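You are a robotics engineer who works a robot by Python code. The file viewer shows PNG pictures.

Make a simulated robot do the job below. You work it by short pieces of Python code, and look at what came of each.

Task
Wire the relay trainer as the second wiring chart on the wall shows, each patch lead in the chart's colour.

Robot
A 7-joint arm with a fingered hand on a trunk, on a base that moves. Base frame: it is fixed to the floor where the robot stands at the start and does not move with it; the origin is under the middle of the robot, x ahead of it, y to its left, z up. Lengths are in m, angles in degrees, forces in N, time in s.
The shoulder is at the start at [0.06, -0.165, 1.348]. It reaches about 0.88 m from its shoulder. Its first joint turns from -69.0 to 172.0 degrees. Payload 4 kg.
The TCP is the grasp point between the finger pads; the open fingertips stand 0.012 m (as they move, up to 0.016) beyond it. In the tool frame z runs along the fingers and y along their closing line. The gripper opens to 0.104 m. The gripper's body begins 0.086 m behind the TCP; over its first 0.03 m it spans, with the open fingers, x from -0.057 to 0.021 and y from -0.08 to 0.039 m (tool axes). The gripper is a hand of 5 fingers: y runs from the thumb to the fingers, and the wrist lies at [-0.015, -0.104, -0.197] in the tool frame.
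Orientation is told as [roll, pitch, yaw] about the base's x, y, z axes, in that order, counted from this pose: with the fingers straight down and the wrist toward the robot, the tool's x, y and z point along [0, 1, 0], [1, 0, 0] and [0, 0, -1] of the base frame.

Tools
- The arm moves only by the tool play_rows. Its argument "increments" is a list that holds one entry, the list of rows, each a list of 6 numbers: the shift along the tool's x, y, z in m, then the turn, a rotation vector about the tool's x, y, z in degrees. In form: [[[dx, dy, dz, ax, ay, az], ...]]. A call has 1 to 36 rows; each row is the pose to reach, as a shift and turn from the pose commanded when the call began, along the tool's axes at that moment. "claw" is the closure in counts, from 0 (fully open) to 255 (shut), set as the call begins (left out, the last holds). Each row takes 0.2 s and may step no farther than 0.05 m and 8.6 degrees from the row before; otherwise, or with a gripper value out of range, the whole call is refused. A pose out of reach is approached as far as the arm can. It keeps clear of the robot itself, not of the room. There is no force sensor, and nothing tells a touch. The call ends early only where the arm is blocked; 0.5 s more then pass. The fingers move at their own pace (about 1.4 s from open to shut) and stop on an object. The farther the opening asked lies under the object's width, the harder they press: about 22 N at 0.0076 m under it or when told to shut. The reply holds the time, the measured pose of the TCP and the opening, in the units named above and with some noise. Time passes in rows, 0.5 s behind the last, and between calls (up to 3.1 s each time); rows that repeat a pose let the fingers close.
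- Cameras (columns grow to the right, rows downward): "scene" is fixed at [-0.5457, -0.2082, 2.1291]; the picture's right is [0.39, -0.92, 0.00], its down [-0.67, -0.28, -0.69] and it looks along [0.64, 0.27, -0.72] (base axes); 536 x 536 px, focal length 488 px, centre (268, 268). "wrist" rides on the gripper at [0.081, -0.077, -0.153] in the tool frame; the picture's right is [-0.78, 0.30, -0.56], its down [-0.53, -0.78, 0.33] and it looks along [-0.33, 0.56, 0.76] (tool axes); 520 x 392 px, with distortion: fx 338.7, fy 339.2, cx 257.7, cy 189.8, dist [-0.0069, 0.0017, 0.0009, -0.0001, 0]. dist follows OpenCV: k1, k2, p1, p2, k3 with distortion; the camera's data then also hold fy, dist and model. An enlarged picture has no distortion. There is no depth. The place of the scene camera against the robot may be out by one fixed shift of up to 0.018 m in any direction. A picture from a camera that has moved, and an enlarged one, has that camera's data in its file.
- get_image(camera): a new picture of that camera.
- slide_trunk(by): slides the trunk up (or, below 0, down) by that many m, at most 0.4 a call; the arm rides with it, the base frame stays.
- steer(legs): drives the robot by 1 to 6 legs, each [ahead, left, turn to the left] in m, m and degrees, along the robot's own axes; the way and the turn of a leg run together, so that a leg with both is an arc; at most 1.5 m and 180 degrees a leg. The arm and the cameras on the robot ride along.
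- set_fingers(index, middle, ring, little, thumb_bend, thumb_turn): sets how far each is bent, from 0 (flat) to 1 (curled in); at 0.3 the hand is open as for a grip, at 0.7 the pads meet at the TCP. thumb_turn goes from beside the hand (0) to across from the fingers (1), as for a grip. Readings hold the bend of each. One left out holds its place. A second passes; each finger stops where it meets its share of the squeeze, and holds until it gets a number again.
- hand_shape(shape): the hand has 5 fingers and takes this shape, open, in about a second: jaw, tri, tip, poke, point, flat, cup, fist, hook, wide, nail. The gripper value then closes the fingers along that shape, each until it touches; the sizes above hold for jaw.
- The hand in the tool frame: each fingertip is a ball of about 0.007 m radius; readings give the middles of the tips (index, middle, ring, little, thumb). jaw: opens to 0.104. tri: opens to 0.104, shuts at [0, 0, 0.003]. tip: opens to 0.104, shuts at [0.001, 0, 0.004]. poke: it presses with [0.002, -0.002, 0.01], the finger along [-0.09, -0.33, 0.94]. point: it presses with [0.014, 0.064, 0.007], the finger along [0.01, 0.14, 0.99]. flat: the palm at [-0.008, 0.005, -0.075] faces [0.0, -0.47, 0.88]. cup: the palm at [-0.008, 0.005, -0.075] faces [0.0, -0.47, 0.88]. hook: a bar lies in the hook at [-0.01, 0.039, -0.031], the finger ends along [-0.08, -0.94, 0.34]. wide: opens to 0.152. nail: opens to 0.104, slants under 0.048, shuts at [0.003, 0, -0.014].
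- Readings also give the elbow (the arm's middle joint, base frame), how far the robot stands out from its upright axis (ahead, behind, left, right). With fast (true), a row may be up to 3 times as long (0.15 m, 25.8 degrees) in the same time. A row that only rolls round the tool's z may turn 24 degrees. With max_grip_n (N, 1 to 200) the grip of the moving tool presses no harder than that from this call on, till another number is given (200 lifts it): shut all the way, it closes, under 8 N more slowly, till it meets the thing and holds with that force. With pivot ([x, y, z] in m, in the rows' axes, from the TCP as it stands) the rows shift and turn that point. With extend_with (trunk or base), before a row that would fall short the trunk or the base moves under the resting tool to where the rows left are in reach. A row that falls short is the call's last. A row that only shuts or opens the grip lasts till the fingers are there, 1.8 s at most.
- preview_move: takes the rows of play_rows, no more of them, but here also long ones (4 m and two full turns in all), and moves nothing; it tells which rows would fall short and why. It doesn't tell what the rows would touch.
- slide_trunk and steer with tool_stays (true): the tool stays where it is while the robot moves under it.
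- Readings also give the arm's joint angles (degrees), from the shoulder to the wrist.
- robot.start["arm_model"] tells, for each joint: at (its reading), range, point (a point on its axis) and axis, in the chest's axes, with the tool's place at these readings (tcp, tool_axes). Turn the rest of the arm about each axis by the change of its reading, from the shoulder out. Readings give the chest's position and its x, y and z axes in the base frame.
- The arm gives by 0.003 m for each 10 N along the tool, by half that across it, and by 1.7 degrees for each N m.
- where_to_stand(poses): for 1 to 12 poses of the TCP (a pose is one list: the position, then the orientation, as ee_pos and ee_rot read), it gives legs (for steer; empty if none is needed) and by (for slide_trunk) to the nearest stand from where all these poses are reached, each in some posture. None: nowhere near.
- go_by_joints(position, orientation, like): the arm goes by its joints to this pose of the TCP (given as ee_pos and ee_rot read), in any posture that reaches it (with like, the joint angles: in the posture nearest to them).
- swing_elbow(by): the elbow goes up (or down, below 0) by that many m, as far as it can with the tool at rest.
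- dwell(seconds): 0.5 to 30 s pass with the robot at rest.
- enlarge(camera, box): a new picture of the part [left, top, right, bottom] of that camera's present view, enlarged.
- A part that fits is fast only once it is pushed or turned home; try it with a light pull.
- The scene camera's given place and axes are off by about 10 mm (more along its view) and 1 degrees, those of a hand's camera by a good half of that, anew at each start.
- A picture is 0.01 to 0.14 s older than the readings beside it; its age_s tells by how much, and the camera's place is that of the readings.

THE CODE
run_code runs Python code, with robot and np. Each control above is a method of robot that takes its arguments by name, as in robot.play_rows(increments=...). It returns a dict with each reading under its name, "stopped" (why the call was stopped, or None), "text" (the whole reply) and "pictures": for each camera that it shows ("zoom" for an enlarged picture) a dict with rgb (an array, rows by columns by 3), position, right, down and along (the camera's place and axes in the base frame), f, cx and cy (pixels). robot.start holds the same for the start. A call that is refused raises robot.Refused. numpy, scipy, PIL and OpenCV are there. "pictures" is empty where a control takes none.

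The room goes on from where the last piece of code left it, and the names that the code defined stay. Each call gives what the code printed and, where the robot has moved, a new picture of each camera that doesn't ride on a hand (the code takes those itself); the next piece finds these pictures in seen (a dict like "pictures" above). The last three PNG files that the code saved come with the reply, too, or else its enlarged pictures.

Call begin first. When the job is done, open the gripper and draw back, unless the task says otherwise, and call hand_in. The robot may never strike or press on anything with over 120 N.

Request:
begin()

```text
The code runs in /workdir/runs/start0.
t: 0.0
ee_pos: [0.4121, -0.5279, 0.8927]
ee_rot: [0.1, 0.1, 0.0]
grip_width: 0.1034
shape: jaw
bend: [0.3, 0.3, 0.3, 0.3, 0.3, 0.97]
fingertips: [[0.0056, 0.0587, 0.0034], [-0.0109, 0.0587, 0.0039], [-0.0279, 0.0589, 0.0001], [-0.0431, 0.0573, -0.0197], [0.0003, -0.0588, 0.0016]]
joint angles: [-14.6, 42.8, 26.0, 84.7, 60.5, -55.9, -27.5]
elbow: [0.0169, -0.4042, 1.1083]
trunk travel left (down, up): [-0.843, 0.067]
robot x, y, heading: [-0.0032, -0.0002, 0.0]
stands out: [0.487, 0.24, 0.24, 0.593]
chest position: [0.0019, -0.0048, 1.3485]
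chest axes: [[1.0, 0.0, -0.0008], [0.0, 1.0, 0.0039], [0.0008, -0.0039, 1.0]]
at 0 s; pictures: scene
```

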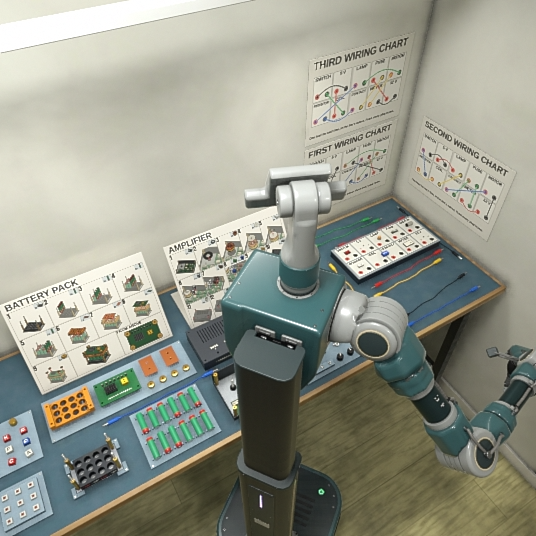

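```python
print(robot.start.keys())
print(robot.start['arm_model'])
from PIL import Image
def sv(p,name):
    Image.fromarray(p['rgb']).save(name)
r=robot.enlarge(camera='scene',box=[405,110,525,245]); sv(r['pictures']['zoom'],'a.png'); print({k:v for k,v in r['pictures']['zoom'].items() if k!='rgb'})
r=robot.enlarge(camera='scene',box=[315,180,505,340]); sv(r['pictures']['zoom'],'b.png')
r=robot.get_image(camera='wrist'); sv(r['pictures']['wrist'],'c.png'); print({k:v for k,v in r['pictures']['wrist'].items() if k!='rgb'})
print(r)
```

```text
dict_keys(['stopped', 'text', 't', 'ee_pos', 'ee_rot', 'grip_width', 'shape', 'bend', 'fingertips', 'joint angles', 'elbow', 'trunk travel left (down, up)', 'robot x, y, heading', 'stands out', 'chest position', 'chest axes', 'pictures', 'arm_model'])
{'at': [-14.61, 42.77, 25.99, 84.72, 60.47, -55.92, -27.53], 'range': [[-66.0, 170.0], [-23.0, 147.0], [-147.0, 147.0], [2.0, 144.0], [-164.0, 164.0], [-115.0, 115.0], [-172.0, 172.0]], 'point': [[0.0589, -0.0897, 0.0003], [0.0589, -0.1597, 0.0006], [0.04, -0.2292, -0.0716], [0.015, -0.398, -0.2388], [0.1042, -0.4502, -0.2532], [0.3052, -0.5335, -0.2537], [0.3383, -0.5338, -0.2976]], 'axis': [[0.0, -1.0, 0.0039], [-0.9679, 0.001, 0.2515], [-0.1846, -0.6819, -0.7078], [-0.2707, -0.657, 0.7036], [0.9238, -0.3829, -0.0022], [-0.369, -0.8889, -0.2715], [0.6022, -0.0062, -0.7983]], 'slides': [False, False, False, False, False, False, False], 'tcp': [0.4097, -0.52, -0.451], 'tool_axes': [[0.0, 1.0, -0.0077], [1.0, 0.0, 0.0005], [0.0005, -0.0077, -1.0]]}
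{'position': array([-0.5457, -0.2082,  2.1291]), 'right': array([ 0.3912, -0.9203,  0.    ]), 'down': array([-0.6651, -0.2827, -0.6912]), 'along': array([ 0.6361,  0.2704, -0.7227]), 'f': 1937.5, 'cx': -514.2, 'cy': 627.3, 'age_s': 0.039}
{'position': array([ 0.3346, -0.4451,  1.0453]), 'right': array([ 0.296 , -0.7768,  0.5558]), 'down': array([-0.7776, -0.5339, -0.332 ]), 'along': array([ 0.5547, -0.334 , -0.7621]), 'f': 338.7, 'cx': 257.7, 'cy': 189.8, 'fy': 339.2, 'dist': array([-0.0069,  0.0017,  0.0009, -0.0001,  0.    ]), 'model': 'radial', 'age_s': 0.025}
{'stopped': None, 'text': 'taken', 'taken': '', 'pictures': {'wrist': {'position': array([ 0.3346, -0.4451,  1.0453]), 'right': array([ 0.296 , -0.7768,  0.5558]), 'down': array([-0.7776, -0.5339, -0.332 ]), 'along': array([ 0.5547, -0.334 , -0.7621]), 'f': 338.7, 'cx': 257.7, 'cy': 189.8, 'fy': 339.2, 'dist': array([-0.0069,  0.0017,  0.0009, -0.0001,  0.    ]), 'model': 'radial', 'age_s': 0.025, 'rgb': array([[[ 66,  63,  52],
        [ 65,  63,  51],
        [ 64,  63,  50],
        ...,
        [198, 200, 189],
        [198, 201, 189],
        [197, 200, 189]],

       [[ 61,  59,  48],
        [ 59,  58,  47],
        [ 58,  57,  46],
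        ...,
        [198, 200, 189],
        [197, 198, 188],
        [199, 199, 190]],

       [[ 55,  53,  44],
        [ 54,  54,  44],
        [ 55,  54,  45],
        ...,
        [198, 200, 189],
        [197, 198, 188],
        [197, 198, 188]],

       ...,

       [[142, 138,  97],
        [139, 136,  94],
        [151, 147, 105],
        ...,
        [ 69,  93,  93],
        [ 70,  94,  94],
        [ 70,  94,  95]],

       [[148, 144, 103],
        [162, 158, 116],
        [174, 170, 127],
        ...,
        [ 70,  95,  94],
        [ 71,  94,  94],
        [ 69,  93,  94]],

       [[172, 168, 125],
        [175, 171, 128],
        [178, 173, 128],
        ...,
        [ 69,  93,  92],
        [ 70,  94,  93],
        [ 69,  95,  94]]], shape=(392, 520, 3), dtype=uint8)}}}
at 0 s; pictures: a.png, b.png, c.png
```

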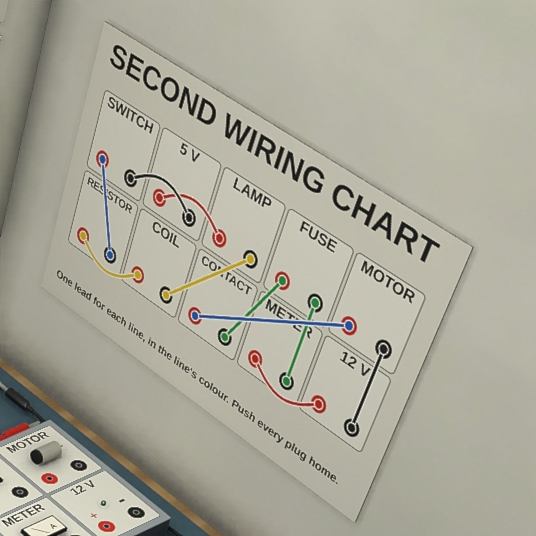

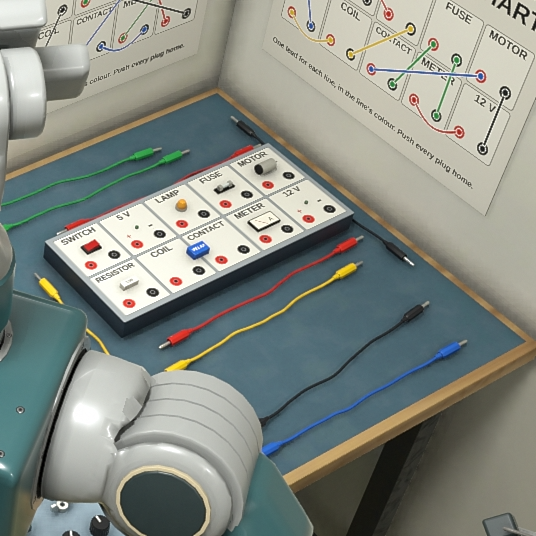

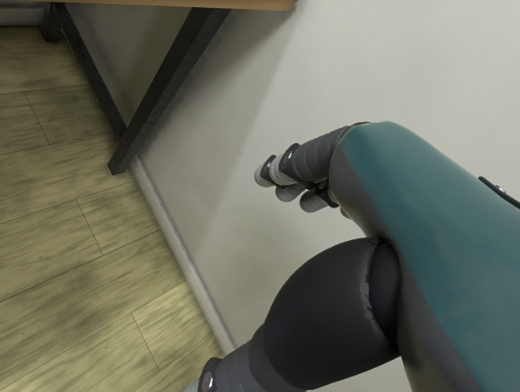

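```python
r=robot.enlarge(camera='scene',box=[415,130,505,220]); sv(r['pictures']['zoom'],'a.png')
r=robot.enlarge(camera='scene',box=[325,205,445,300]); sv(r['pictures']['zoom'],'b.png')
r=robot.enlarge(camera='scene',box=[300,20,430,220]); sv(r['pictures']['zoom'],'c.png')
```

```text
at 0 s; pictures: a.png, b.png, c.png
```

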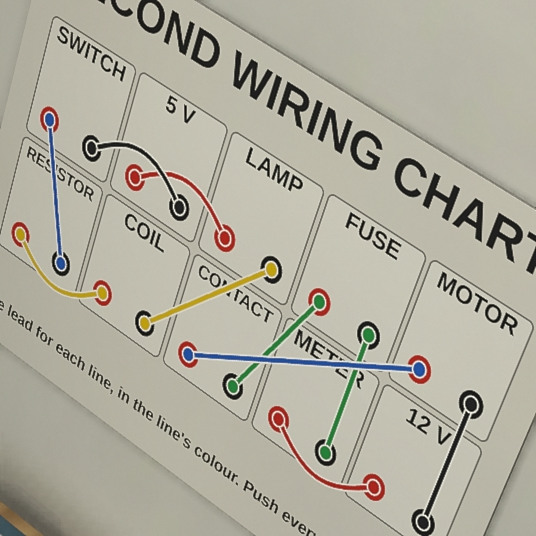

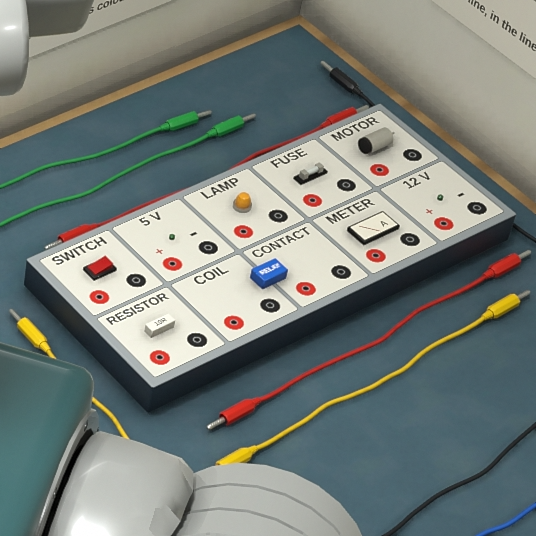

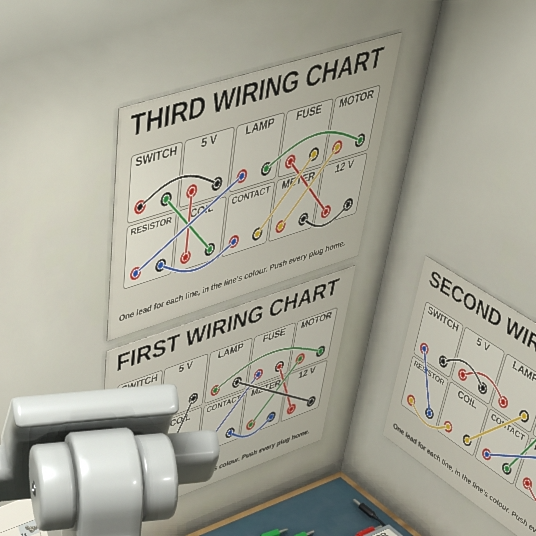

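```python
import time, cv2
from scipy.spatial.transform import Rotation as Rot
np.set_printoptions(precision=4,suppress=True,linewidth=150)
def ray(p,u,v):
    f=p['f']; fy=p.get('fy',f)
    if 'dist' in p and p.get('dist') is not None:
        K=np.array([[f,0,p['cx']],[0,fy,p['cy']],[0,0,1]])
        x,y=cv2.undistortPoints(np.array([[[u,v]]],float),K,np.array(p['dist'],float))[0,0]
    else:
        x,y=(u-p['cx'])/f,(v-p['cy'])/fy
    d=np.array(p['along'])+x*np.array(p['right'])+y*np.array(p['down'])
    return np.array(p['position']),d/np.linalg.norm(d)
def onz(p,u,v,z):
    o,d=ray(p,u,v); return o+d*(z-o[2])/d[2]
def tri(rs):
    A=np.zeros((3,3));b=np.zeros(3)
    for o,d in rs:
        M=np.eye(3)-np.outer(d,d);A+=M;b+=M@o
    X=np.linalg.solve(A,b)
    return X,[np.linalg.norm(np.cross(X-o,d)) for o,d in rs]
S0=robot.start['pictures']['scene']
W0=robot.get_image(camera='wrist')['pictures']['wrist']
print(tri([ray(S0,505,291),ray(W0,294,10)]))
r=robot.enlarge(camera='scene',box=[90,320,270,500]); sv(r['pictures']['zoom'],'a.png')
r=robot.enlarge(camera='scene',box=[290,250,450,410]); sv(r['pictures']['zoom'],'b.png')
for z in (0.75,0.8,0.85):
    print(z,[onz(S0,u,v,z) for u,v in [(505,287),(392,212),(0,357),(50,535)]])
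```

```text
(array([ 0.8978, -0.5367,  0.7532]), [np.float64(0.01686758164290378), np.float64(0.016867581642903577)])
0.75 [array([ 0.9265, -0.5533,  0.75  ]), array([ 1.1945, -0.0603,  0.75  ]), array([-0.0583,  0.9686,  0.75  ]), array([-0.4236,  0.4518,  0.75  ])]
0.8 [array([ 0.8731, -0.5407,  0.8   ]), array([ 1.1314, -0.0657,  0.8   ]), array([-0.076 ,  0.9259,  0.8   ]), array([-0.4281,  0.4279,  0.8   ])]
0.85 [array([ 0.8197, -0.5282,  0.85  ]), array([ 1.0683, -0.071 ,  0.85  ]), array([-0.0937,  0.8833,  0.85  ]), array([-0.4325,  0.4039,  0.85  ])]
at 0 s; pictures: a.png, b.png
```

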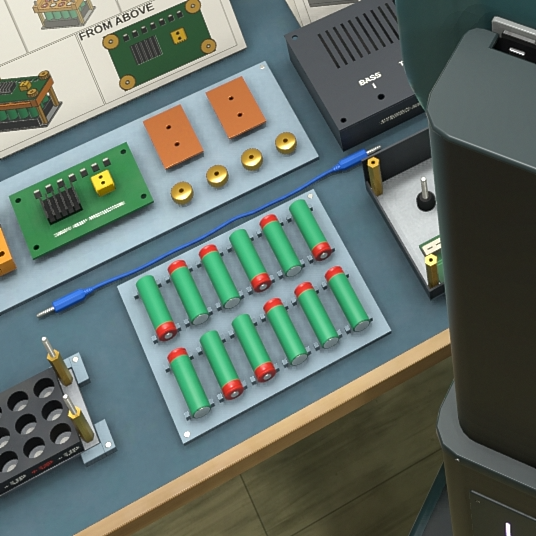

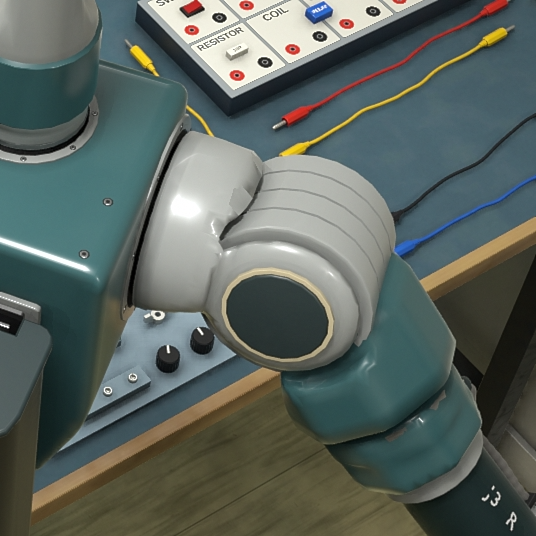

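```python
R0=np.array([[0,1,0],[1,0,0],[0,0,-1.]]).T
def rpy2R(rpy): return Rot.from_euler('xyz',rpy,degrees=True).as_matrix()@R0
def R2rpy(R): return Rot.from_matrix(R@R0.T).as_euler('xyz',degrees=True)
class St: pass
st=St(); st.last=robot.start
st.P=np.array(robot.start['ee_pos']); st.R=rpy2R(robot.start['ee_rot'])   # commanded pose (my book-keeping)
def meas(r=None):
    r=r or st.last
    return np.array(r['ee_pos']),rpy2R(r['ee_rot'])
def resync(r):
    st.last=r; st.P,st.R=meas(r)
def show(r=None):
    r=r or st.last
    print('t',r['t'],'pos',r['ee_pos'],'rot',r['ee_rot'],'w',r['grip_width'],'q',r['joint angles'],'elb',r['elbow'],'stop',r['stopped'])
def rows_to(wps,step=0.04,astep=7.0,P0=None,Rs=None):
    P0=st.P if P0 is None else P0; Rs=st.R if Rs is None else Rs
    out=[];Pc,Rc=P0,Rs
    for P,R in wps:
        P=np.array(P,float); R=Rc if R is None else R
        rv=Rot.from_matrix(Rc.T@R).as_rotvec()
        n=max(1,int(np.ceil(max(np.linalg.norm(P-Pc)/step,np.degrees(np.linalg.norm(rv))/astep)-1e-9)))
        for i in range(1,n+1):
            out.append((Pc+(P-Pc)*i/n,Rc@Rot.from_rotvec(rv*i/n).as_matrix()))
        Pc,Rc=P,R
    return out
def enc(poses,P0,Rs):
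    return [[float(x) for x in np.r_[Rs.T@(P-P0),Rot.from_matrix(Rs.T@R).as_rotvec(degrees=True)]] for P,R in poses]
def path(wps,step=0.04,astep=7.0,hold=0,**kw):
    poses=rows_to(wps,step,astep); poses+= [poses[-1]]*hold
    while poses:
        k=36
        # keep rotation vectors well below 180 deg
        for j,(P,R) in enumerate(poses[:36]):
            if np.degrees(Rot.from_matrix(st.R.T@R).magnitude())>150: k=j;break
        ch,poses=poses[:k],poses[k:]
        r=robot.play_rows(increments=[enc(ch,st.P,st.R)],**kw); st.last=r
        Pm,Rm=meas(r)
        e=np.linalg.norm(Pm-ch[-1][0]); ea=np.degrees(Rot.from_matrix(Rm.T@ch[-1][1]).magnitude())
        if r['stopped'] or e>0.012 or ea>4:
            print('!! stopped/short',r['stopped'],e,ea); print(r['text']); resync(r); return False
        st.P,st.R=ch[-1]
    return True
def move(P,R=None,**kw): return path([(P,R)],**kw)
def prev(wps):
    poses=rows_to(wps,10,170)
    return robot.preview_move(increments=[enc(poses,st.P,st.R)])['text']
def wr(name=None):
    p=robot.get_image(camera='wrist')['pictures']['wrist']
    if name: sv(p,name)
    return p
def zoom(cam,box,name=None):
    p=robot.enlarge(camera=cam,box=[int(round(b)) for b in box])['pictures']['zoom']
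    if name: sv(p,name)
    return p
def proj(p,X):
    X=np.array(X,float)-np.array(p['position']); z=X@np.array(p['along'])
    return np.stack([p['cx']+p['f']*(X@np.array(p['right']))/z,p['cy']+p.get('fy',p['f'])*(X@np.array(p['down']))/z],-1)
for nm,(u,v) in dict(bFL=(358,283),bFR=(440,241),bBR=(410,214),bBL=(331,250),blueL=(107,423),blueR=(214,373)).items(): print(nm,onz(S0,u,v,0.78))
print('wall foot',onz(S0,440,392,0),onz(S0,535,478,0))
print(prev([([0.41,-0.5,1.1],None),([0.55,-0.2,1.1],rpy2R([0,0,30]))]))
```

```text
bFL [ 0.7016 -0.0414  0.78  ]
bFR [ 1.0524 -0.2837  0.78  ]
bBR [ 1.1736 -0.1374  0.78  ]
bBL [0.8304 0.1053 0.78  ]
blueL [-0.1222  0.4851  0.78  ]
blueR [0.1505 0.2739 0.78  ]
wall foot [ 0.8881 -0.5064  0.    ] [ 0.6312 -0.9486  0.    ]
every row is in reach
fingertips at the last pose, as now bent (base frame): [[0.595, -0.163, 1.097], [0.605, -0.178, 1.096], [0.613, -0.192, 1.1], [0.619, -0.206, 1.119], [0.497, -0.227, 1.098]]
at 0 s; pictures: scene
```

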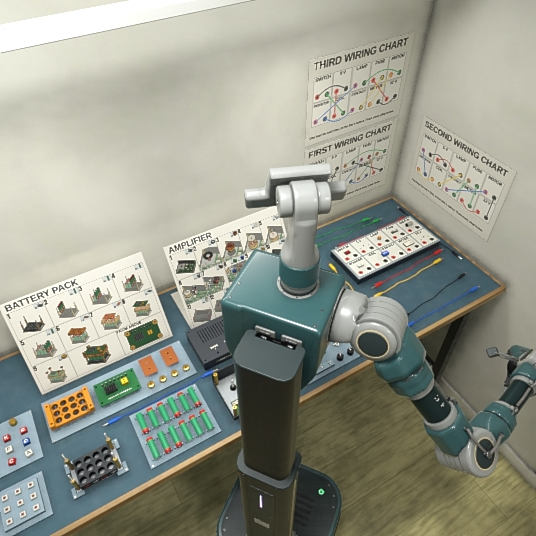

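```python
path([([0.41,-0.5,1.12],None),([0.6,-0.15,1.15],rpy2R([0,0,30]))]); show()
W1=wr('a.png')
```

```text
t 3.9 pos [0.5989, -0.1486, 1.1497] rot [-0.3, 0.2, 30.0] w 0.1037 q [50.7, 37.3, -31.4, 100.1, 55.4, -86.3, 6.1] elb [0.2861, -0.3619, 1.182] stop None
at 4 s; pictures: scene, a.png
```

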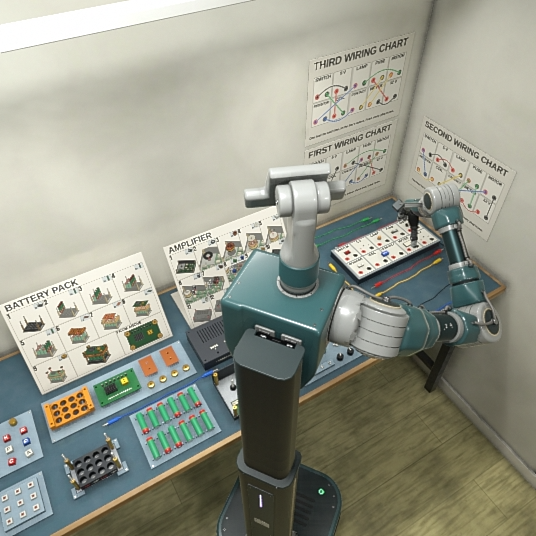

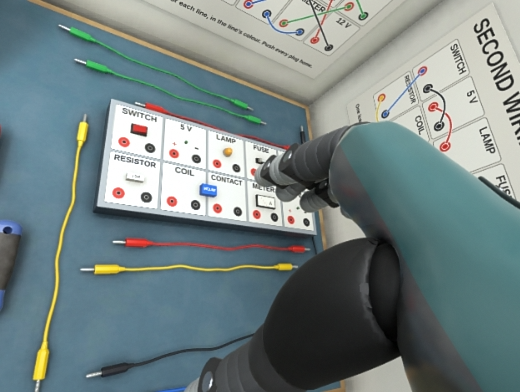

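```python
views=[]
def rec(name=None,box=None):
    p=wr(name) if box is None else zoom('wrist',box,name)
    p=dict(p); p['Pc'],p['Rc']=st.P.copy(),st.R.copy(); p['Pm'],p['Rm']=meas()
    return p
views.append(rec())
move([0.7,-0.3,1.08],rpy2R([0,0,45])); show(); views.append(rec('a.png'))
move([0.68,0.0,1.08],rpy2R([0,0,10])); show(); views.append(rec('b.png'))
```

```text
t 6.2 pos [0.6986, -0.2973, 1.0799] rot [-0.1, 0.1, 45.0] w 0.1037 q [60.4, 34.5, -29.2, 51.3, 70.1, -77.6, -47.3] elb [0.3144, -0.3491, 1.2211] stop None
t 8.3 pos [0.678, 0.0014, 1.0795] rot [-0.2, 0.1, 10.0] w 0.1037 q [54.7, 11.5, -43.0, 78.9, 25.1, -81.4, 29.6] elb [0.3416, -0.2204, 1.1636] stop None
at 8 s; pictures: scene, a.png, b.png
```

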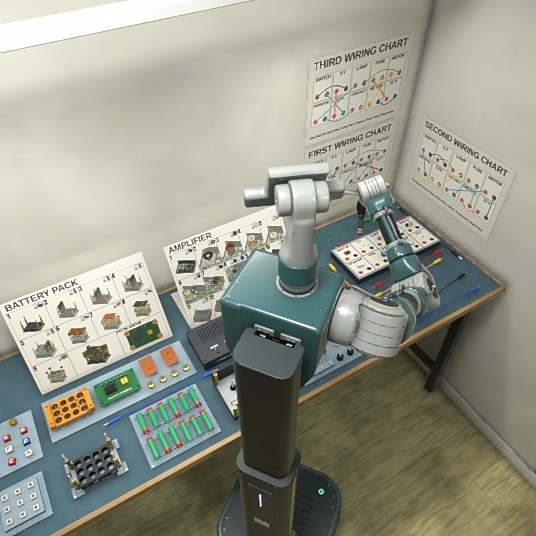

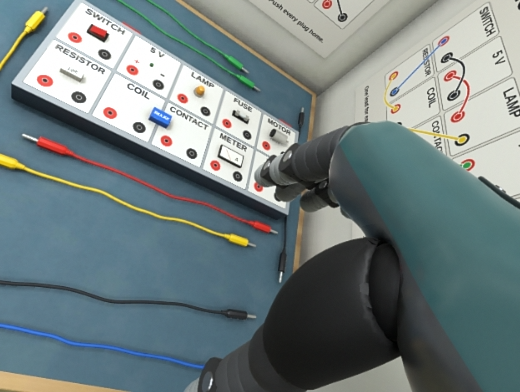

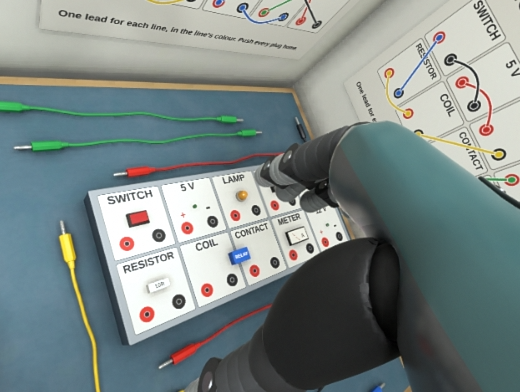

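```python
V=views
pts={'resR':[(0,119,193),(1,45,80),(2,147,314)],
'swR':[(0,124,141),(1,76,38),(2,127,244)],
'lampR':[(0,221,166),(1,182,98),(2,235,214)],
'coilR':[(0,172,201),(1,110,113),(2,207,290)],
'contB':[(0,237,212),(1,192,153),(2,275,263)],
'redtip':[(0,113,242),(1,24,136),(2,159,366)],
'yeltip':[(0,85,114),(1,46,7),(2,61,221)],
'g2tipR':[(0,266,124),(1,260,91),(2,263,133)],
'cornerBR':[(0,306,107),(1,317,94),(2,293,87)],
}
X={}
for k,l in pts.items():
    X[k],res=tri([ray(V[i],u,v) for i,u,v in l]); print(k,X[k],np.round(res,4))
d=X['contB']-X['resR']; print(np.degrees(np.arctan2(d[1],d[0])),np.linalg.norm(d))
d=X['swR']-X['resR']; print(np.degrees(np.arctan2(d[1],d[0])),np.linalg.norm(d))
```

```text
resR [ 0.6719 -0.0238  0.8299] [0.0016 0.0009 0.0009]
swR [0.7207 0.0437 0.8272] [0.0002 0.0005 0.0006]
lampR [ 0.8487 -0.0494  0.8283] [0.0067 0.0038 0.0038]
coilR [ 0.7352 -0.0693  0.8295] [0.0007 0.0006 0.0005]
contB [ 0.8295 -0.1376  0.8303] [0.0017 0.0011 0.0006]
redtip [ 0.6409 -0.0783  0.797 ] [0.0009 0.0005 0.0005]
yeltip [0.7041 0.1152 0.7966] [0.0014 0.0007 0.0008]
g2tipR [ 1.0389 -0.0141  0.7988] [0.0013 0.0002 0.0012]
cornerBR [ 1.2247 -0.0111  0.7825] [0.0058 0.0038 0.0021]
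-35.83596775700333 0.19439541228186885
54.10133062255295 0.08328278854652592
at 8 s; pictures: none, as the robot has not moved
```

```python
TH=np.radians(-35.85); ORG=np.array([0.6719,-0.0238,0]); ZT=0.793; ZB=0.829
def setT():
    global U,Vv,RT
    U=np.array([np.cos(TH),np.sin(TH),0]); Vv=np.array([-np.sin(TH),np.cos(TH),0]); RT=np.array([U,Vv,[0,0,1]]).T
setT()
def T2W(t): return ORG+np.array(t,float)@RT.T
def W2T(w): return (np.array(w,float)-ORG)@RT
def projd(p,Xw):
    Xw=np.array(Xw,float)-np.array(p['position']); z=Xw@np.array(p['along'])
    x=(Xw@np.array(p['right']))/z; y=(Xw@np.array(p['down']))/z
    if p.get('dist') is not None:
        k1,k2,p1,p2,k3=p['dist']; r2=x*x+y*y; s=1+k1*r2+k2*r2*r2
        x,y=x*s+2*p1*x*y+p2*(r2+2*x*x),y*s+p1*(r2+2*y*y)+2*p2*x*y
    out=np.stack([p['cx']+p['f']*x,p['cy']+p.get('fy',p['f'])*y],-1)
    out[z<0.01]=-1e4
    return out
def ortho(p,u0,u1,v0,v1,z,res,grid=0.1,name=None):
    us=np.arange(u0,u1,res); vs=np.arange(v1,v0,-res)
    G=np.stack([*np.meshgrid(us,vs),np.full((len(vs),len(us)),z)],-1)
    m=projd(p,T2W(G)).astype(np.float32)
    im=cv2.remap(p['rgb'],m[...,0],m[...,1],cv2.INTER_CUBIC)
    if grid:
        ov=im.copy(); nd=1 if grid>=0.1 else (2 if grid>=0.01 else 3)
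        for u in np.arange(np.ceil(u0/grid)*grid,u1,grid):
            x=int(round((u-u0)/res)); cv2.line(ov,(x,0),(x,im.shape[0]),(255,255,255),1)
        for v in np.arange(np.ceil(v0/grid)*grid,v1,grid):
            y=int(round((v1-v)/res)); cv2.line(ov,(0,y),(im.shape[1],y),(255,255,255),1)
        im=cv2.addWeighted(im,0.72,ov,0.28,0)
        for u in np.arange(np.ceil(u0/grid)*grid,u1,grid):
            x=int(round((u-u0)/res)); cv2.putText(im,f'{u:.{nd}f}',(x+2,12),0,0.38,(255,0,255),1,cv2.LINE_AA)
        for v in np.arange(np.ceil(v0/grid)*grid,v1,grid):
            y=int(round((v1-v)/res)); cv2.putText(im,f'{v:.{nd}f}',(2,y-2),0,0.38,(255,0,255),1,cv2.LINE_AA)
    if name: Image.fromarray(im).save(name)
    return im
ortho(S0,-1.2,0.6,-0.5,0.45,ZT,0.0015,name='a.png')
ortho(V[0],-0.3,0.55,-0.35,0.4,ZT,0.001,name='b.png')
ortho(V[1],-0.3,0.55,-0.35,0.4,ZT,0.001,name='c.png')
print(W2T([0,0,0]), W2T(onz(S0,440,392,0)),W2T(onz(S0,535,478,0)),W2T(onz(S0,430,390,0)))
```

```text
[-0.5585 -0.3742  0.    ] [ 0.4579 -0.2645  0.    ] [ 0.5087 -0.7734  0.    ] [ 0.4241 -0.2314  0.    ]
at 8 s; pictures: a.png, b.png, c.png
```

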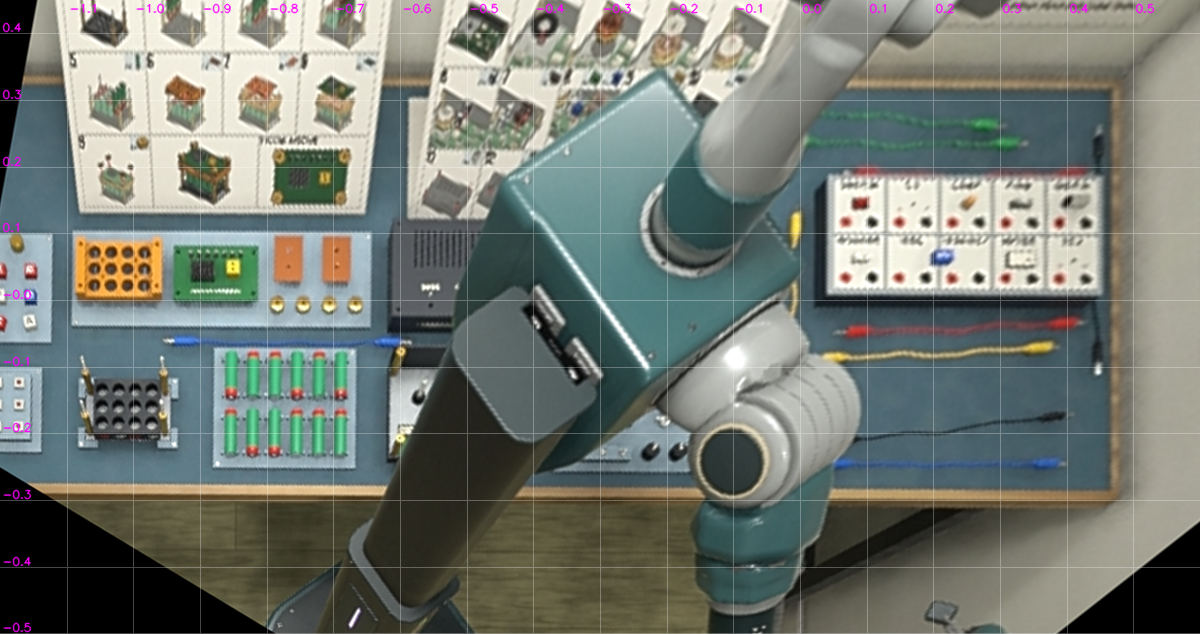

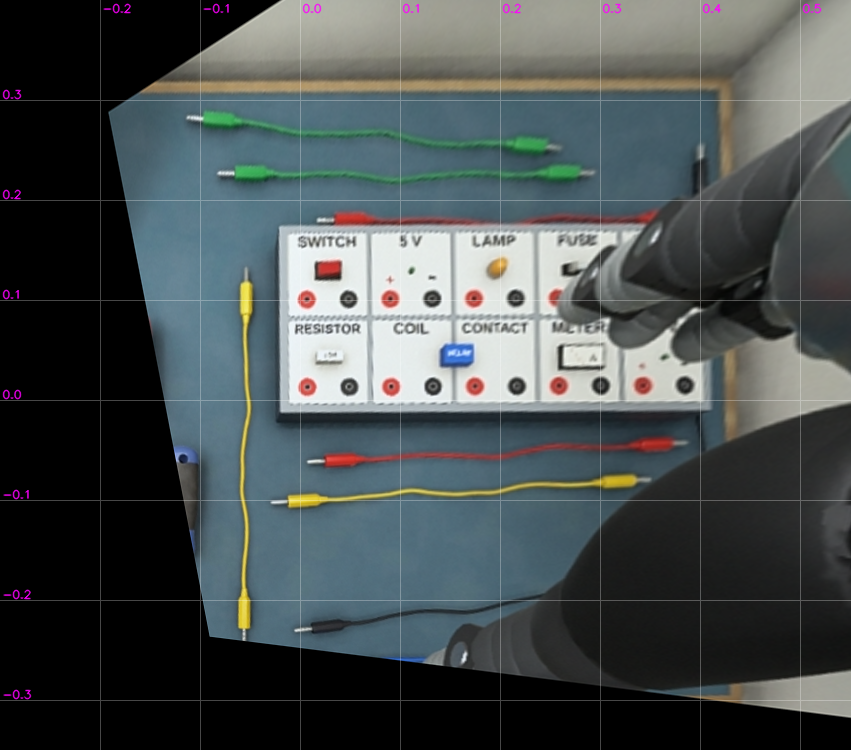

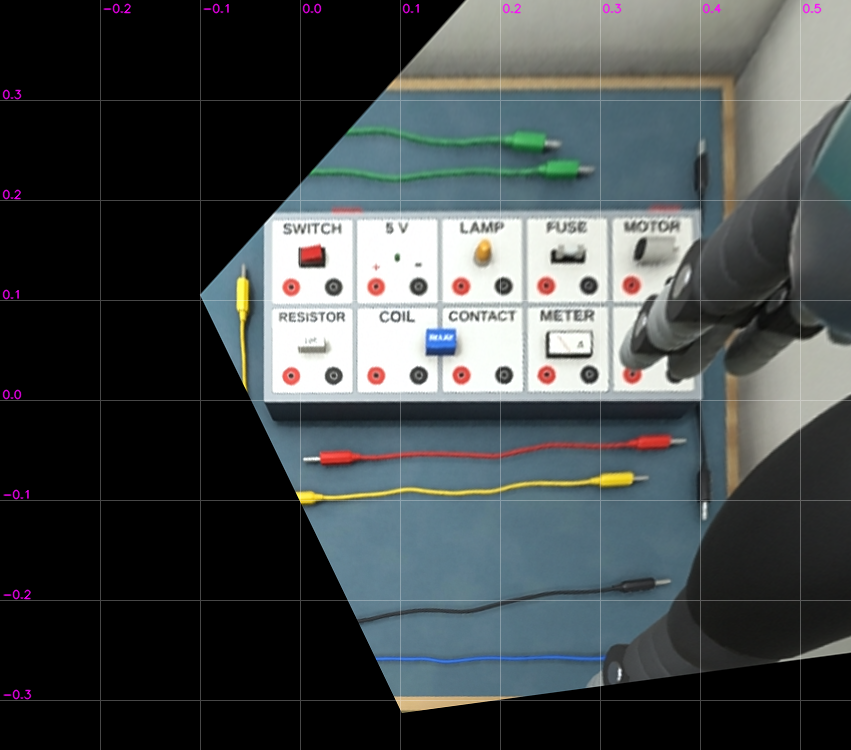

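```python
move([0.55,-0.3,1.2],rpy2R([0,0,20]))
C=np.array(S0['position'])
Pt=np.array([0.35,-0.5,1.45])
def Rfrom(x=None,y=None,z=None):
    if x is None: z=np.array(z,float)/np.linalg.norm(z); y=np.array(y,float)-z*(np.array(y)@z); y/=np.linalg.norm(y); x=np.cross(y,z)
    elif y is None: x=np.array(x,float)/np.linalg.norm(x); z=np.array(z,float)-x*(np.array(z)@x); z/=np.linalg.norm(z); y=np.cross(z,x)
    else: x=np.array(x,float)/np.linalg.norm(x); y=np.array(y,float)-x*(np.array(y)@x); y/=np.linalg.norm(y); z=np.cross(x,y)
    return np.array([x,y,z]).T
Rt=Rfrom(x=C-Pt,z=[0.7,0.3,0.5]); print(Rt,R2rpy(Rt))
print(prev([(Pt,Rt)]))
```

```text
[[-0.7713  0.0557  0.634 ]
 [ 0.2513 -0.8886  0.3837]
 [ 0.5848  0.4552  0.6714]] [138.9448 -27.0808 -86.4157]
every row is in reach
fingertips at the last pose, as now bent (base frame): [[0.348, -0.545, 1.483], [0.362, -0.55, 1.474], [0.372, -0.556, 1.461], [0.372, -0.565, 1.439], [0.346, -0.443, 1.425]]
at 11 s; pictures: scene
```

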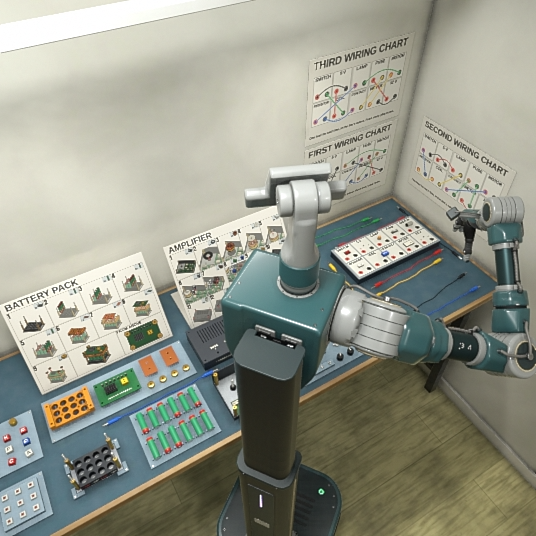

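```python
Pt=np.array([0.42,-0.38,1.42])
Rt=Rfrom(x=C-Pt,z=[0.5,0.8,0.3]); print(Rt,R2rpy(Rt))
print(prev([(Pt,Rt)]))
move(Pt,Rt); show()
def hz(name=None,half=45,off=(0,0,-0.05)):
    c=proj(S0,st.P+st.R@np.array(off)); c=np.clip(c,half,536-half)
    return zoom('scene',[c[0]-half,c[1]-half,c[0]+half,c[1]+half],name)
p=hz('a.png',half=60)
```

```text
[[-0.7979  0.4331  0.4193]
 [ 0.1419 -0.541   0.8289]
 [ 0.5859  0.7209  0.3702]] [122.2879 -46.1295 -51.3222]
every row is in reach
fingertips at the last pose, as now bent (base frame): [[0.439, -0.405, 1.467], [0.454, -0.407, 1.458], [0.466, -0.413, 1.447], [0.469, -0.429, 1.429], [0.393, -0.343, 1.378]]
t 15.6 pos [0.4184, -0.3766, 1.4203] rot [122.1, -46.2, -51.2] w 0.1037 q [20.4, 16.2, 52.8, 111.2, 117.3, -59.2, 4.1] elb [0.1824, -0.2757, 1.0497] stop None
at 16 s; pictures: scene, a.png
```

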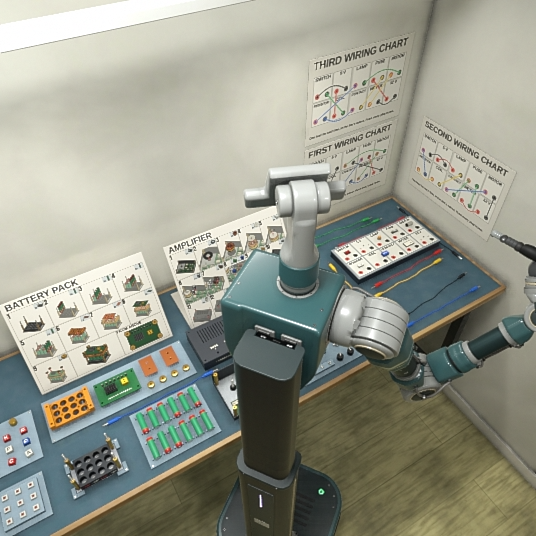

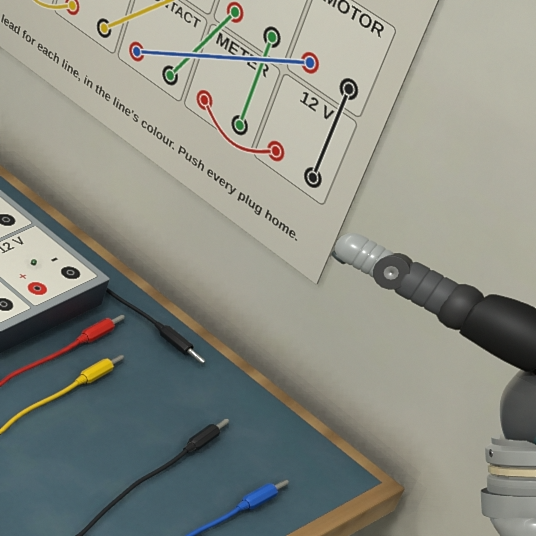

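```python
Pt=np.array([0.46,-0.17,1.46])
Rt=Rfrom(x=C-Pt,z=[0.5,0.8,0.3])
print(prev([(Pt,Rt)]))
move(Pt,Rt); show()
def hz(half=55,off=(0,0,-0.06)):
    c=proj(S0,st.P+st.R@np.array(off)); c=np.clip(c,half,536-half)
    return zoom('scene',[c[0]-half,c[1]-half,c[0]+half,c[1]+half])
def hold(n=1,**kw):
    r=robot.play_rows(increments=[[[0]*6]*n],**kw); st.last=r; return r
def fing(r=None):
    r=r or st.last; print(r['shape'],'w',r['grip_width'],'bend',r['bend'],'tips',r['fingertips'])
ims=[];ims2=[]
for sh,cl in [('jaw',0),('tip',0),('tip',230),('nail',150),('nail',235),('tri',230)]:
    r=robot.hand_shape(shape=sh); st.last=r
    if cl: hold(1,claw=cl)
    fing(); ims.append(hz()['rgb']); ims2.append(wr()['rgb'])
def mosaic(ims,n,name):
    while len(ims)%n: ims=ims+[np.zeros_like(ims[0])]
    Image.fromarray(np.vstack([np.hstack(ims[i:i+n]) for i in range(0,len(ims),n)])).save(name)
mosaic(ims,3,'a.png'); mosaic(ims2,3,'b.png')
```

```text
every row is in reach
fingertips at the last pose, as now bent (base frame): [[0.481, -0.196, 1.504], [0.496, -0.195, 1.496], [0.509, -0.198, 1.485], [0.515, -0.213, 1.466], [0.43, -0.132, 1.42]]
t 17.3 pos [0.4581, -0.1649, 1.4593] rot [131.0, -43.0, -49.8] w 0.1037 q [15.5, 12.0, 14.6, 128.0, 112.0, -23.0, -1.9] elb [0.1643, -0.2382, 1.0351] stop None
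jaw w 0.1037 bend [0.3, 0.3, 0.3, 0.3, 0.3, 0.97] tips [[0.0056, 0.0587, 0.0034], [-0.0109, 0.0587, 0.0039], [-0.0279, 0.0589, 0.0001], [-0.0431, 0.0573, -0.0197], [0.0003, -0.0588, 0.0016]]
tip w 0.0975 bend [0.31, 0.9, 0.93, 0.92, 0.33, 0.97] tips [[0.0002, 0.058, 0.0025], [-0.0089, -0.0038, -0.0426], [-0.0254, -0.0074, -0.0518], [-0.0364, -0.0091, -0.0551], [0.0003, -0.0588, 0.0016]]
tip w 0.009 bend [0.7, 0.93, 0.95, 0.97, 0.67, 1.0] tips [[0.0012, 0.0079, 0.0032], [-0.0092, -0.0042, -0.0488], [-0.0242, -0.0067, -0.056], [-0.0353, -0.0084, -0.0619], [0.0001, -0.0109, 0.0029]]
nail w 0.0433 bend [0.63, 0.93, 0.95, 0.96, 0.41, 1.0] tips [[0.001, 0.0288, -0.0133], [-0.0076, -0.0036, -0.047], [-0.0248, -0.0072, -0.0552], [-0.0353, -0.0084, -0.0619], [0.0013, -0.0295, -0.0151]]
nail w 0.0073 bend [0.74, 0.93, 0.95, 0.96, 0.5, 1.0] tips [[0.005, 0.0104, -0.0135], [-0.0093, -0.0044, -0.0466], [-0.0248, -0.0072, -0.0552], [-0.0353, -0.0084, -0.0619], [0.0031, -0.0117, -0.0146]]
tri w 0.0096 bend [0.7, 0.7, 0.96, 0.97, 0.66, 1.0] tips [[0.0079, 0.0078, 0.0029], [-0.0085, 0.0085, 0.0035], [-0.0257, -0.0074, -0.0571], [-0.0363, -0.0086, -0.063], [0.0012, -0.0069, 0.0013]]
at 32 s; pictures: scene, a.png, b.png
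```

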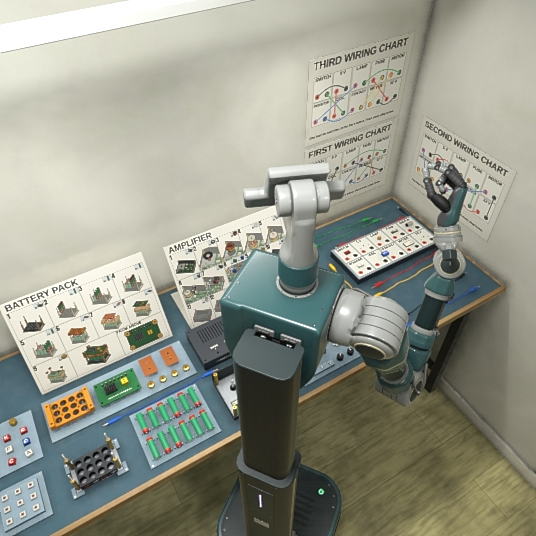

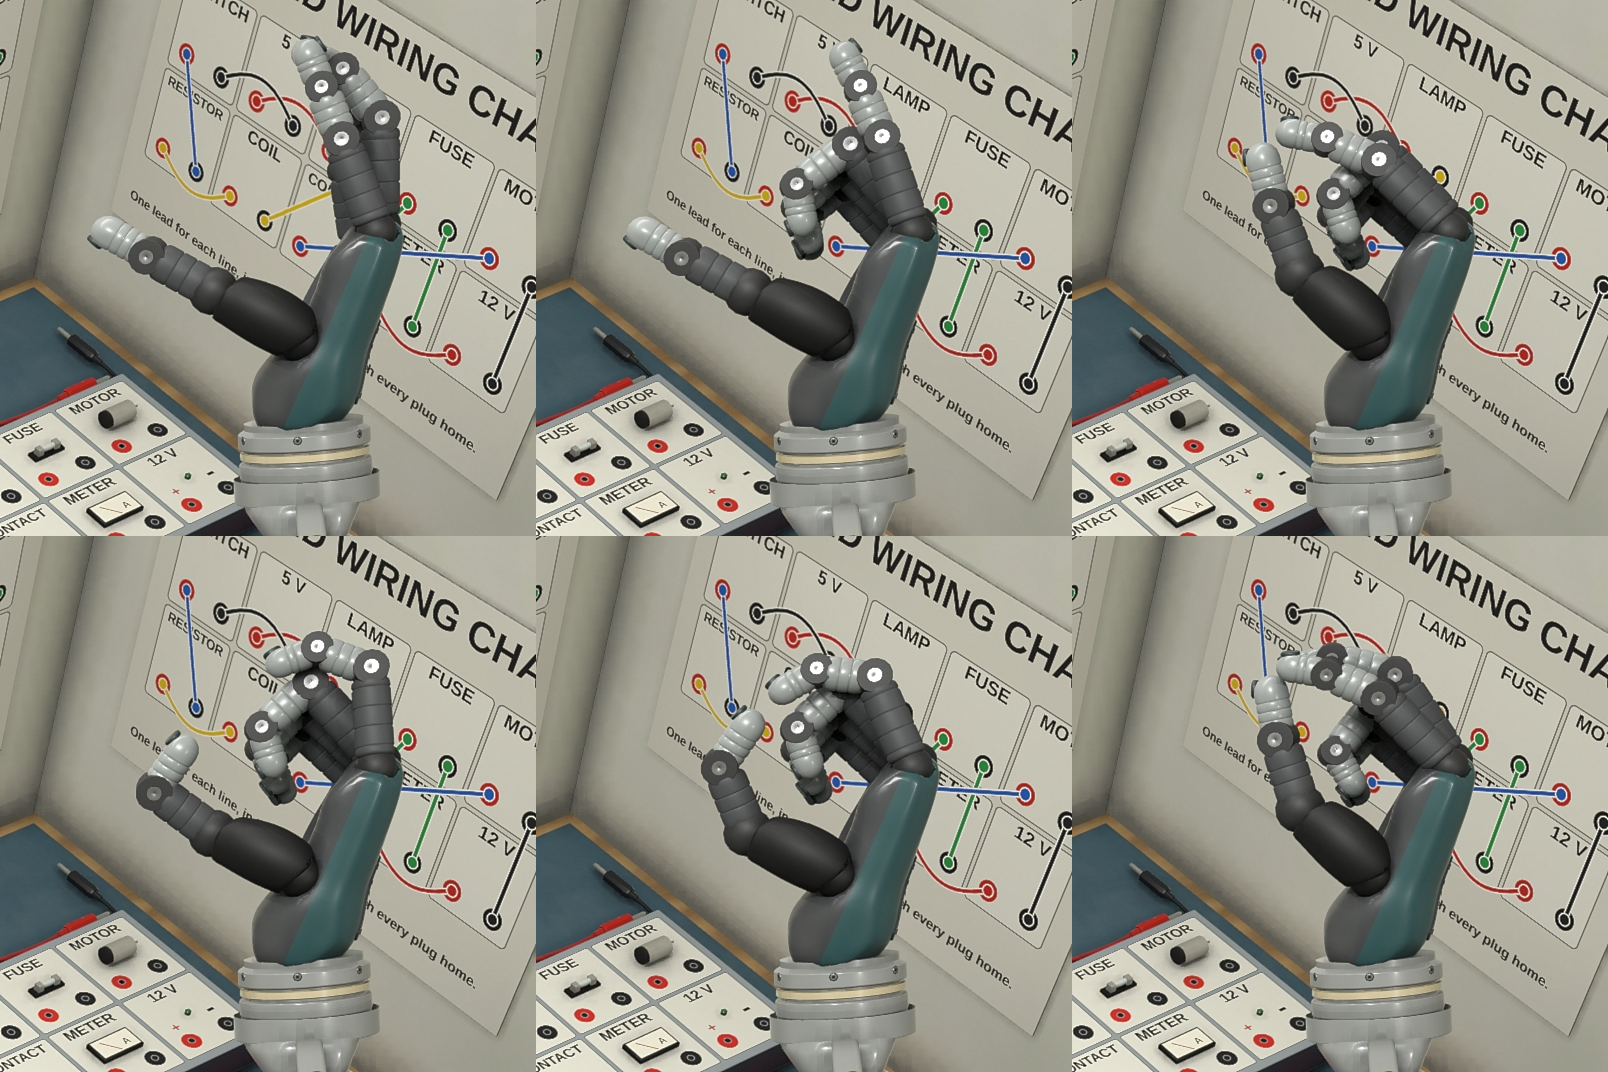

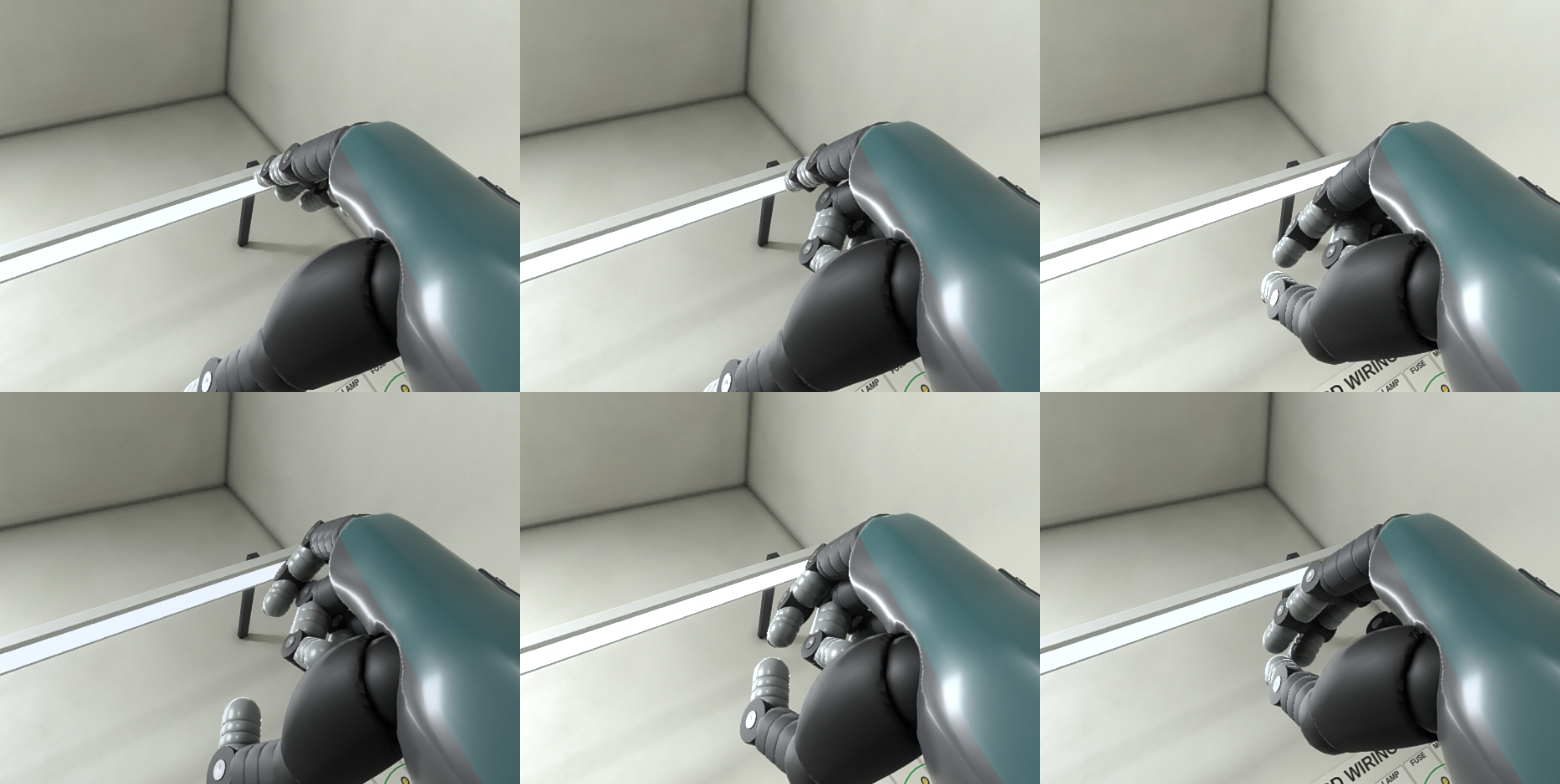

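```python
t0=time.time()
r=robot.hand_shape(shape='tip'); st.last=r; hold(1,claw=200); fing()
A=[]
for i in range(8):
    r=hold(1); A.append(r['ee_pos']+r['ee_rot']+r['joint angles']+r['robot x, y, heading']+r['chest position'])
print(np.array(A)); print(r['text']); print(time.time()-t0)
p=hz(half=90,off=(0,-0.05,-0.12)); sv(p,'a.png')
print(proj(p,st.P+st.R@np.array([0.081,-0.077,-0.153])))
move([0.5,-0.25,1.3],rpy2R([0,0,30])); show()
p=hz(half=70,off=(0,-0.05,-0.12)); sv(p,'b.png')
print(proj(p,st.P+st.R@np.array([0.081,-0.077,-0.153])))
print(time.time()-t0)
```

```text
tip w 0.022 bend [0.63, 0.93, 0.95, 0.96, 0.61, 1.0] tips [[0.0008, 0.0159, 0.004], [-0.009, -0.0026, -0.0469], [-0.0244, -0.0073, -0.0548], [-0.0353, -0.0087, -0.0618], [0.0004, -0.0176, 0.0027]]
[[  0.4584  -0.1649   1.4599 130.9    -43.2    -49.6     15.5     12.2     14.5    128.1    111.8    -22.9     -1.7     -0.0032  -0.0002   0.
    0.0016  -0.0036   1.3482]
 [  0.4584  -0.1649   1.4599 130.9    -43.2    -49.6     15.5     12.2     14.5    128.1    111.8    -22.9     -1.7     -0.0032  -0.0002   0.
    0.0016  -0.0036   1.3482]
 [  0.4584  -0.1649   1.4599 130.9    -43.2    -49.6     15.5     12.2     14.5    128.1    111.8    -22.9     -1.7     -0.0032  -0.0002   0.
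    0.0016  -0.0036   1.3482]
 [  0.4584  -0.1649   1.4599 130.9    -43.2    -49.6     15.5     12.2     14.5    128.1    111.8    -22.9     -1.7     -0.0032  -0.0002   0.
    0.0016  -0.0036   1.3482]
 [  0.4584  -0.1649   1.4599 130.9    -43.2    -49.6     15.5     12.2     14.5    128.1    111.8    -22.9     -1.7     -0.0032  -0.0002   0.
    0.0016  -0.0036   1.3482]
 [  0.4584  -0.1649   1.4599 130.9    -43.2    -49.6     15.5     12.2     14.5    128.1    111.8    -22.9     -1.7     -0.0032  -0.0002   0.
    0.0016  -0.0036   1.3482]
 [  0.4584  -0.1649   1.4599 130.9    -43.2    -49.6     15.5     12.2     14.5    128.1    111.8    -22.9     -1.7     -0.0032  -0.0002   0.
    0.0016  -0.0036   1.3482]
 [  0.4584  -0.1649   1.4599 130.9    -43.2    -49.6     15.5     12.2     14.5    128.1    111.8    -22.9     -1.7     -0.0032  -0.0002   0.
    0.0016  -0.0036   1.3482]]
t: 36.9
ee_pos: [0.4584, -0.1649, 1.4599]
ee_rot: [130.9, -43.2, -49.6]
grip_width: 0.0242
shape: tip
bend: [0.62, 0.93, 0.95, 0.96, 0.61, 1.0]
fingertips: [[0.0002, 0.0183, 0.0041], [-0.0088, -0.0025, -0.0468], [-0.0244, -0.0073, -0.0548], [-0.0368, -0.0089, -0.0604], [-0.0002, -0.0193, 0.0029]]
joint angles: [15.5, 12.2, 14.5, 128.1, 111.8, -22.9, -1.7]
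elbow: [0.166, -0.2427, 1.0339]
joints allow a turn about the tool's z of: [10.0, -190.0]
trunk travel left (down, up): [-0.843, 0.067]
robot x, y, heading: [-0.0032, -0.0002, 0.0]
stands out: [0.503, 0.24, 0.24, 0.32]
chest position: [0.0016, -0.0036, 1.3482]
chest axes: [[1.0, 0.0, -0.0017], [0.0, 1.0, 0.0023], [0.0017, -0.0023, 1.0]]
5.30849289894104
[270.8716 337.8079]
t 40.9 pos [0.4983, -0.2476, 1.3003] rot [-0.1, 0.2, 30.2] w 0.0242 q [65.0, 61.9, -29.1, 110.8, 84.2, -93.8, 9.9] elb [0.2189, -0.4586, 1.2923] stop None
[167.1717 262.5696]
11.403181791305542
at 41 s; pictures: scene, a.png, b.png
```

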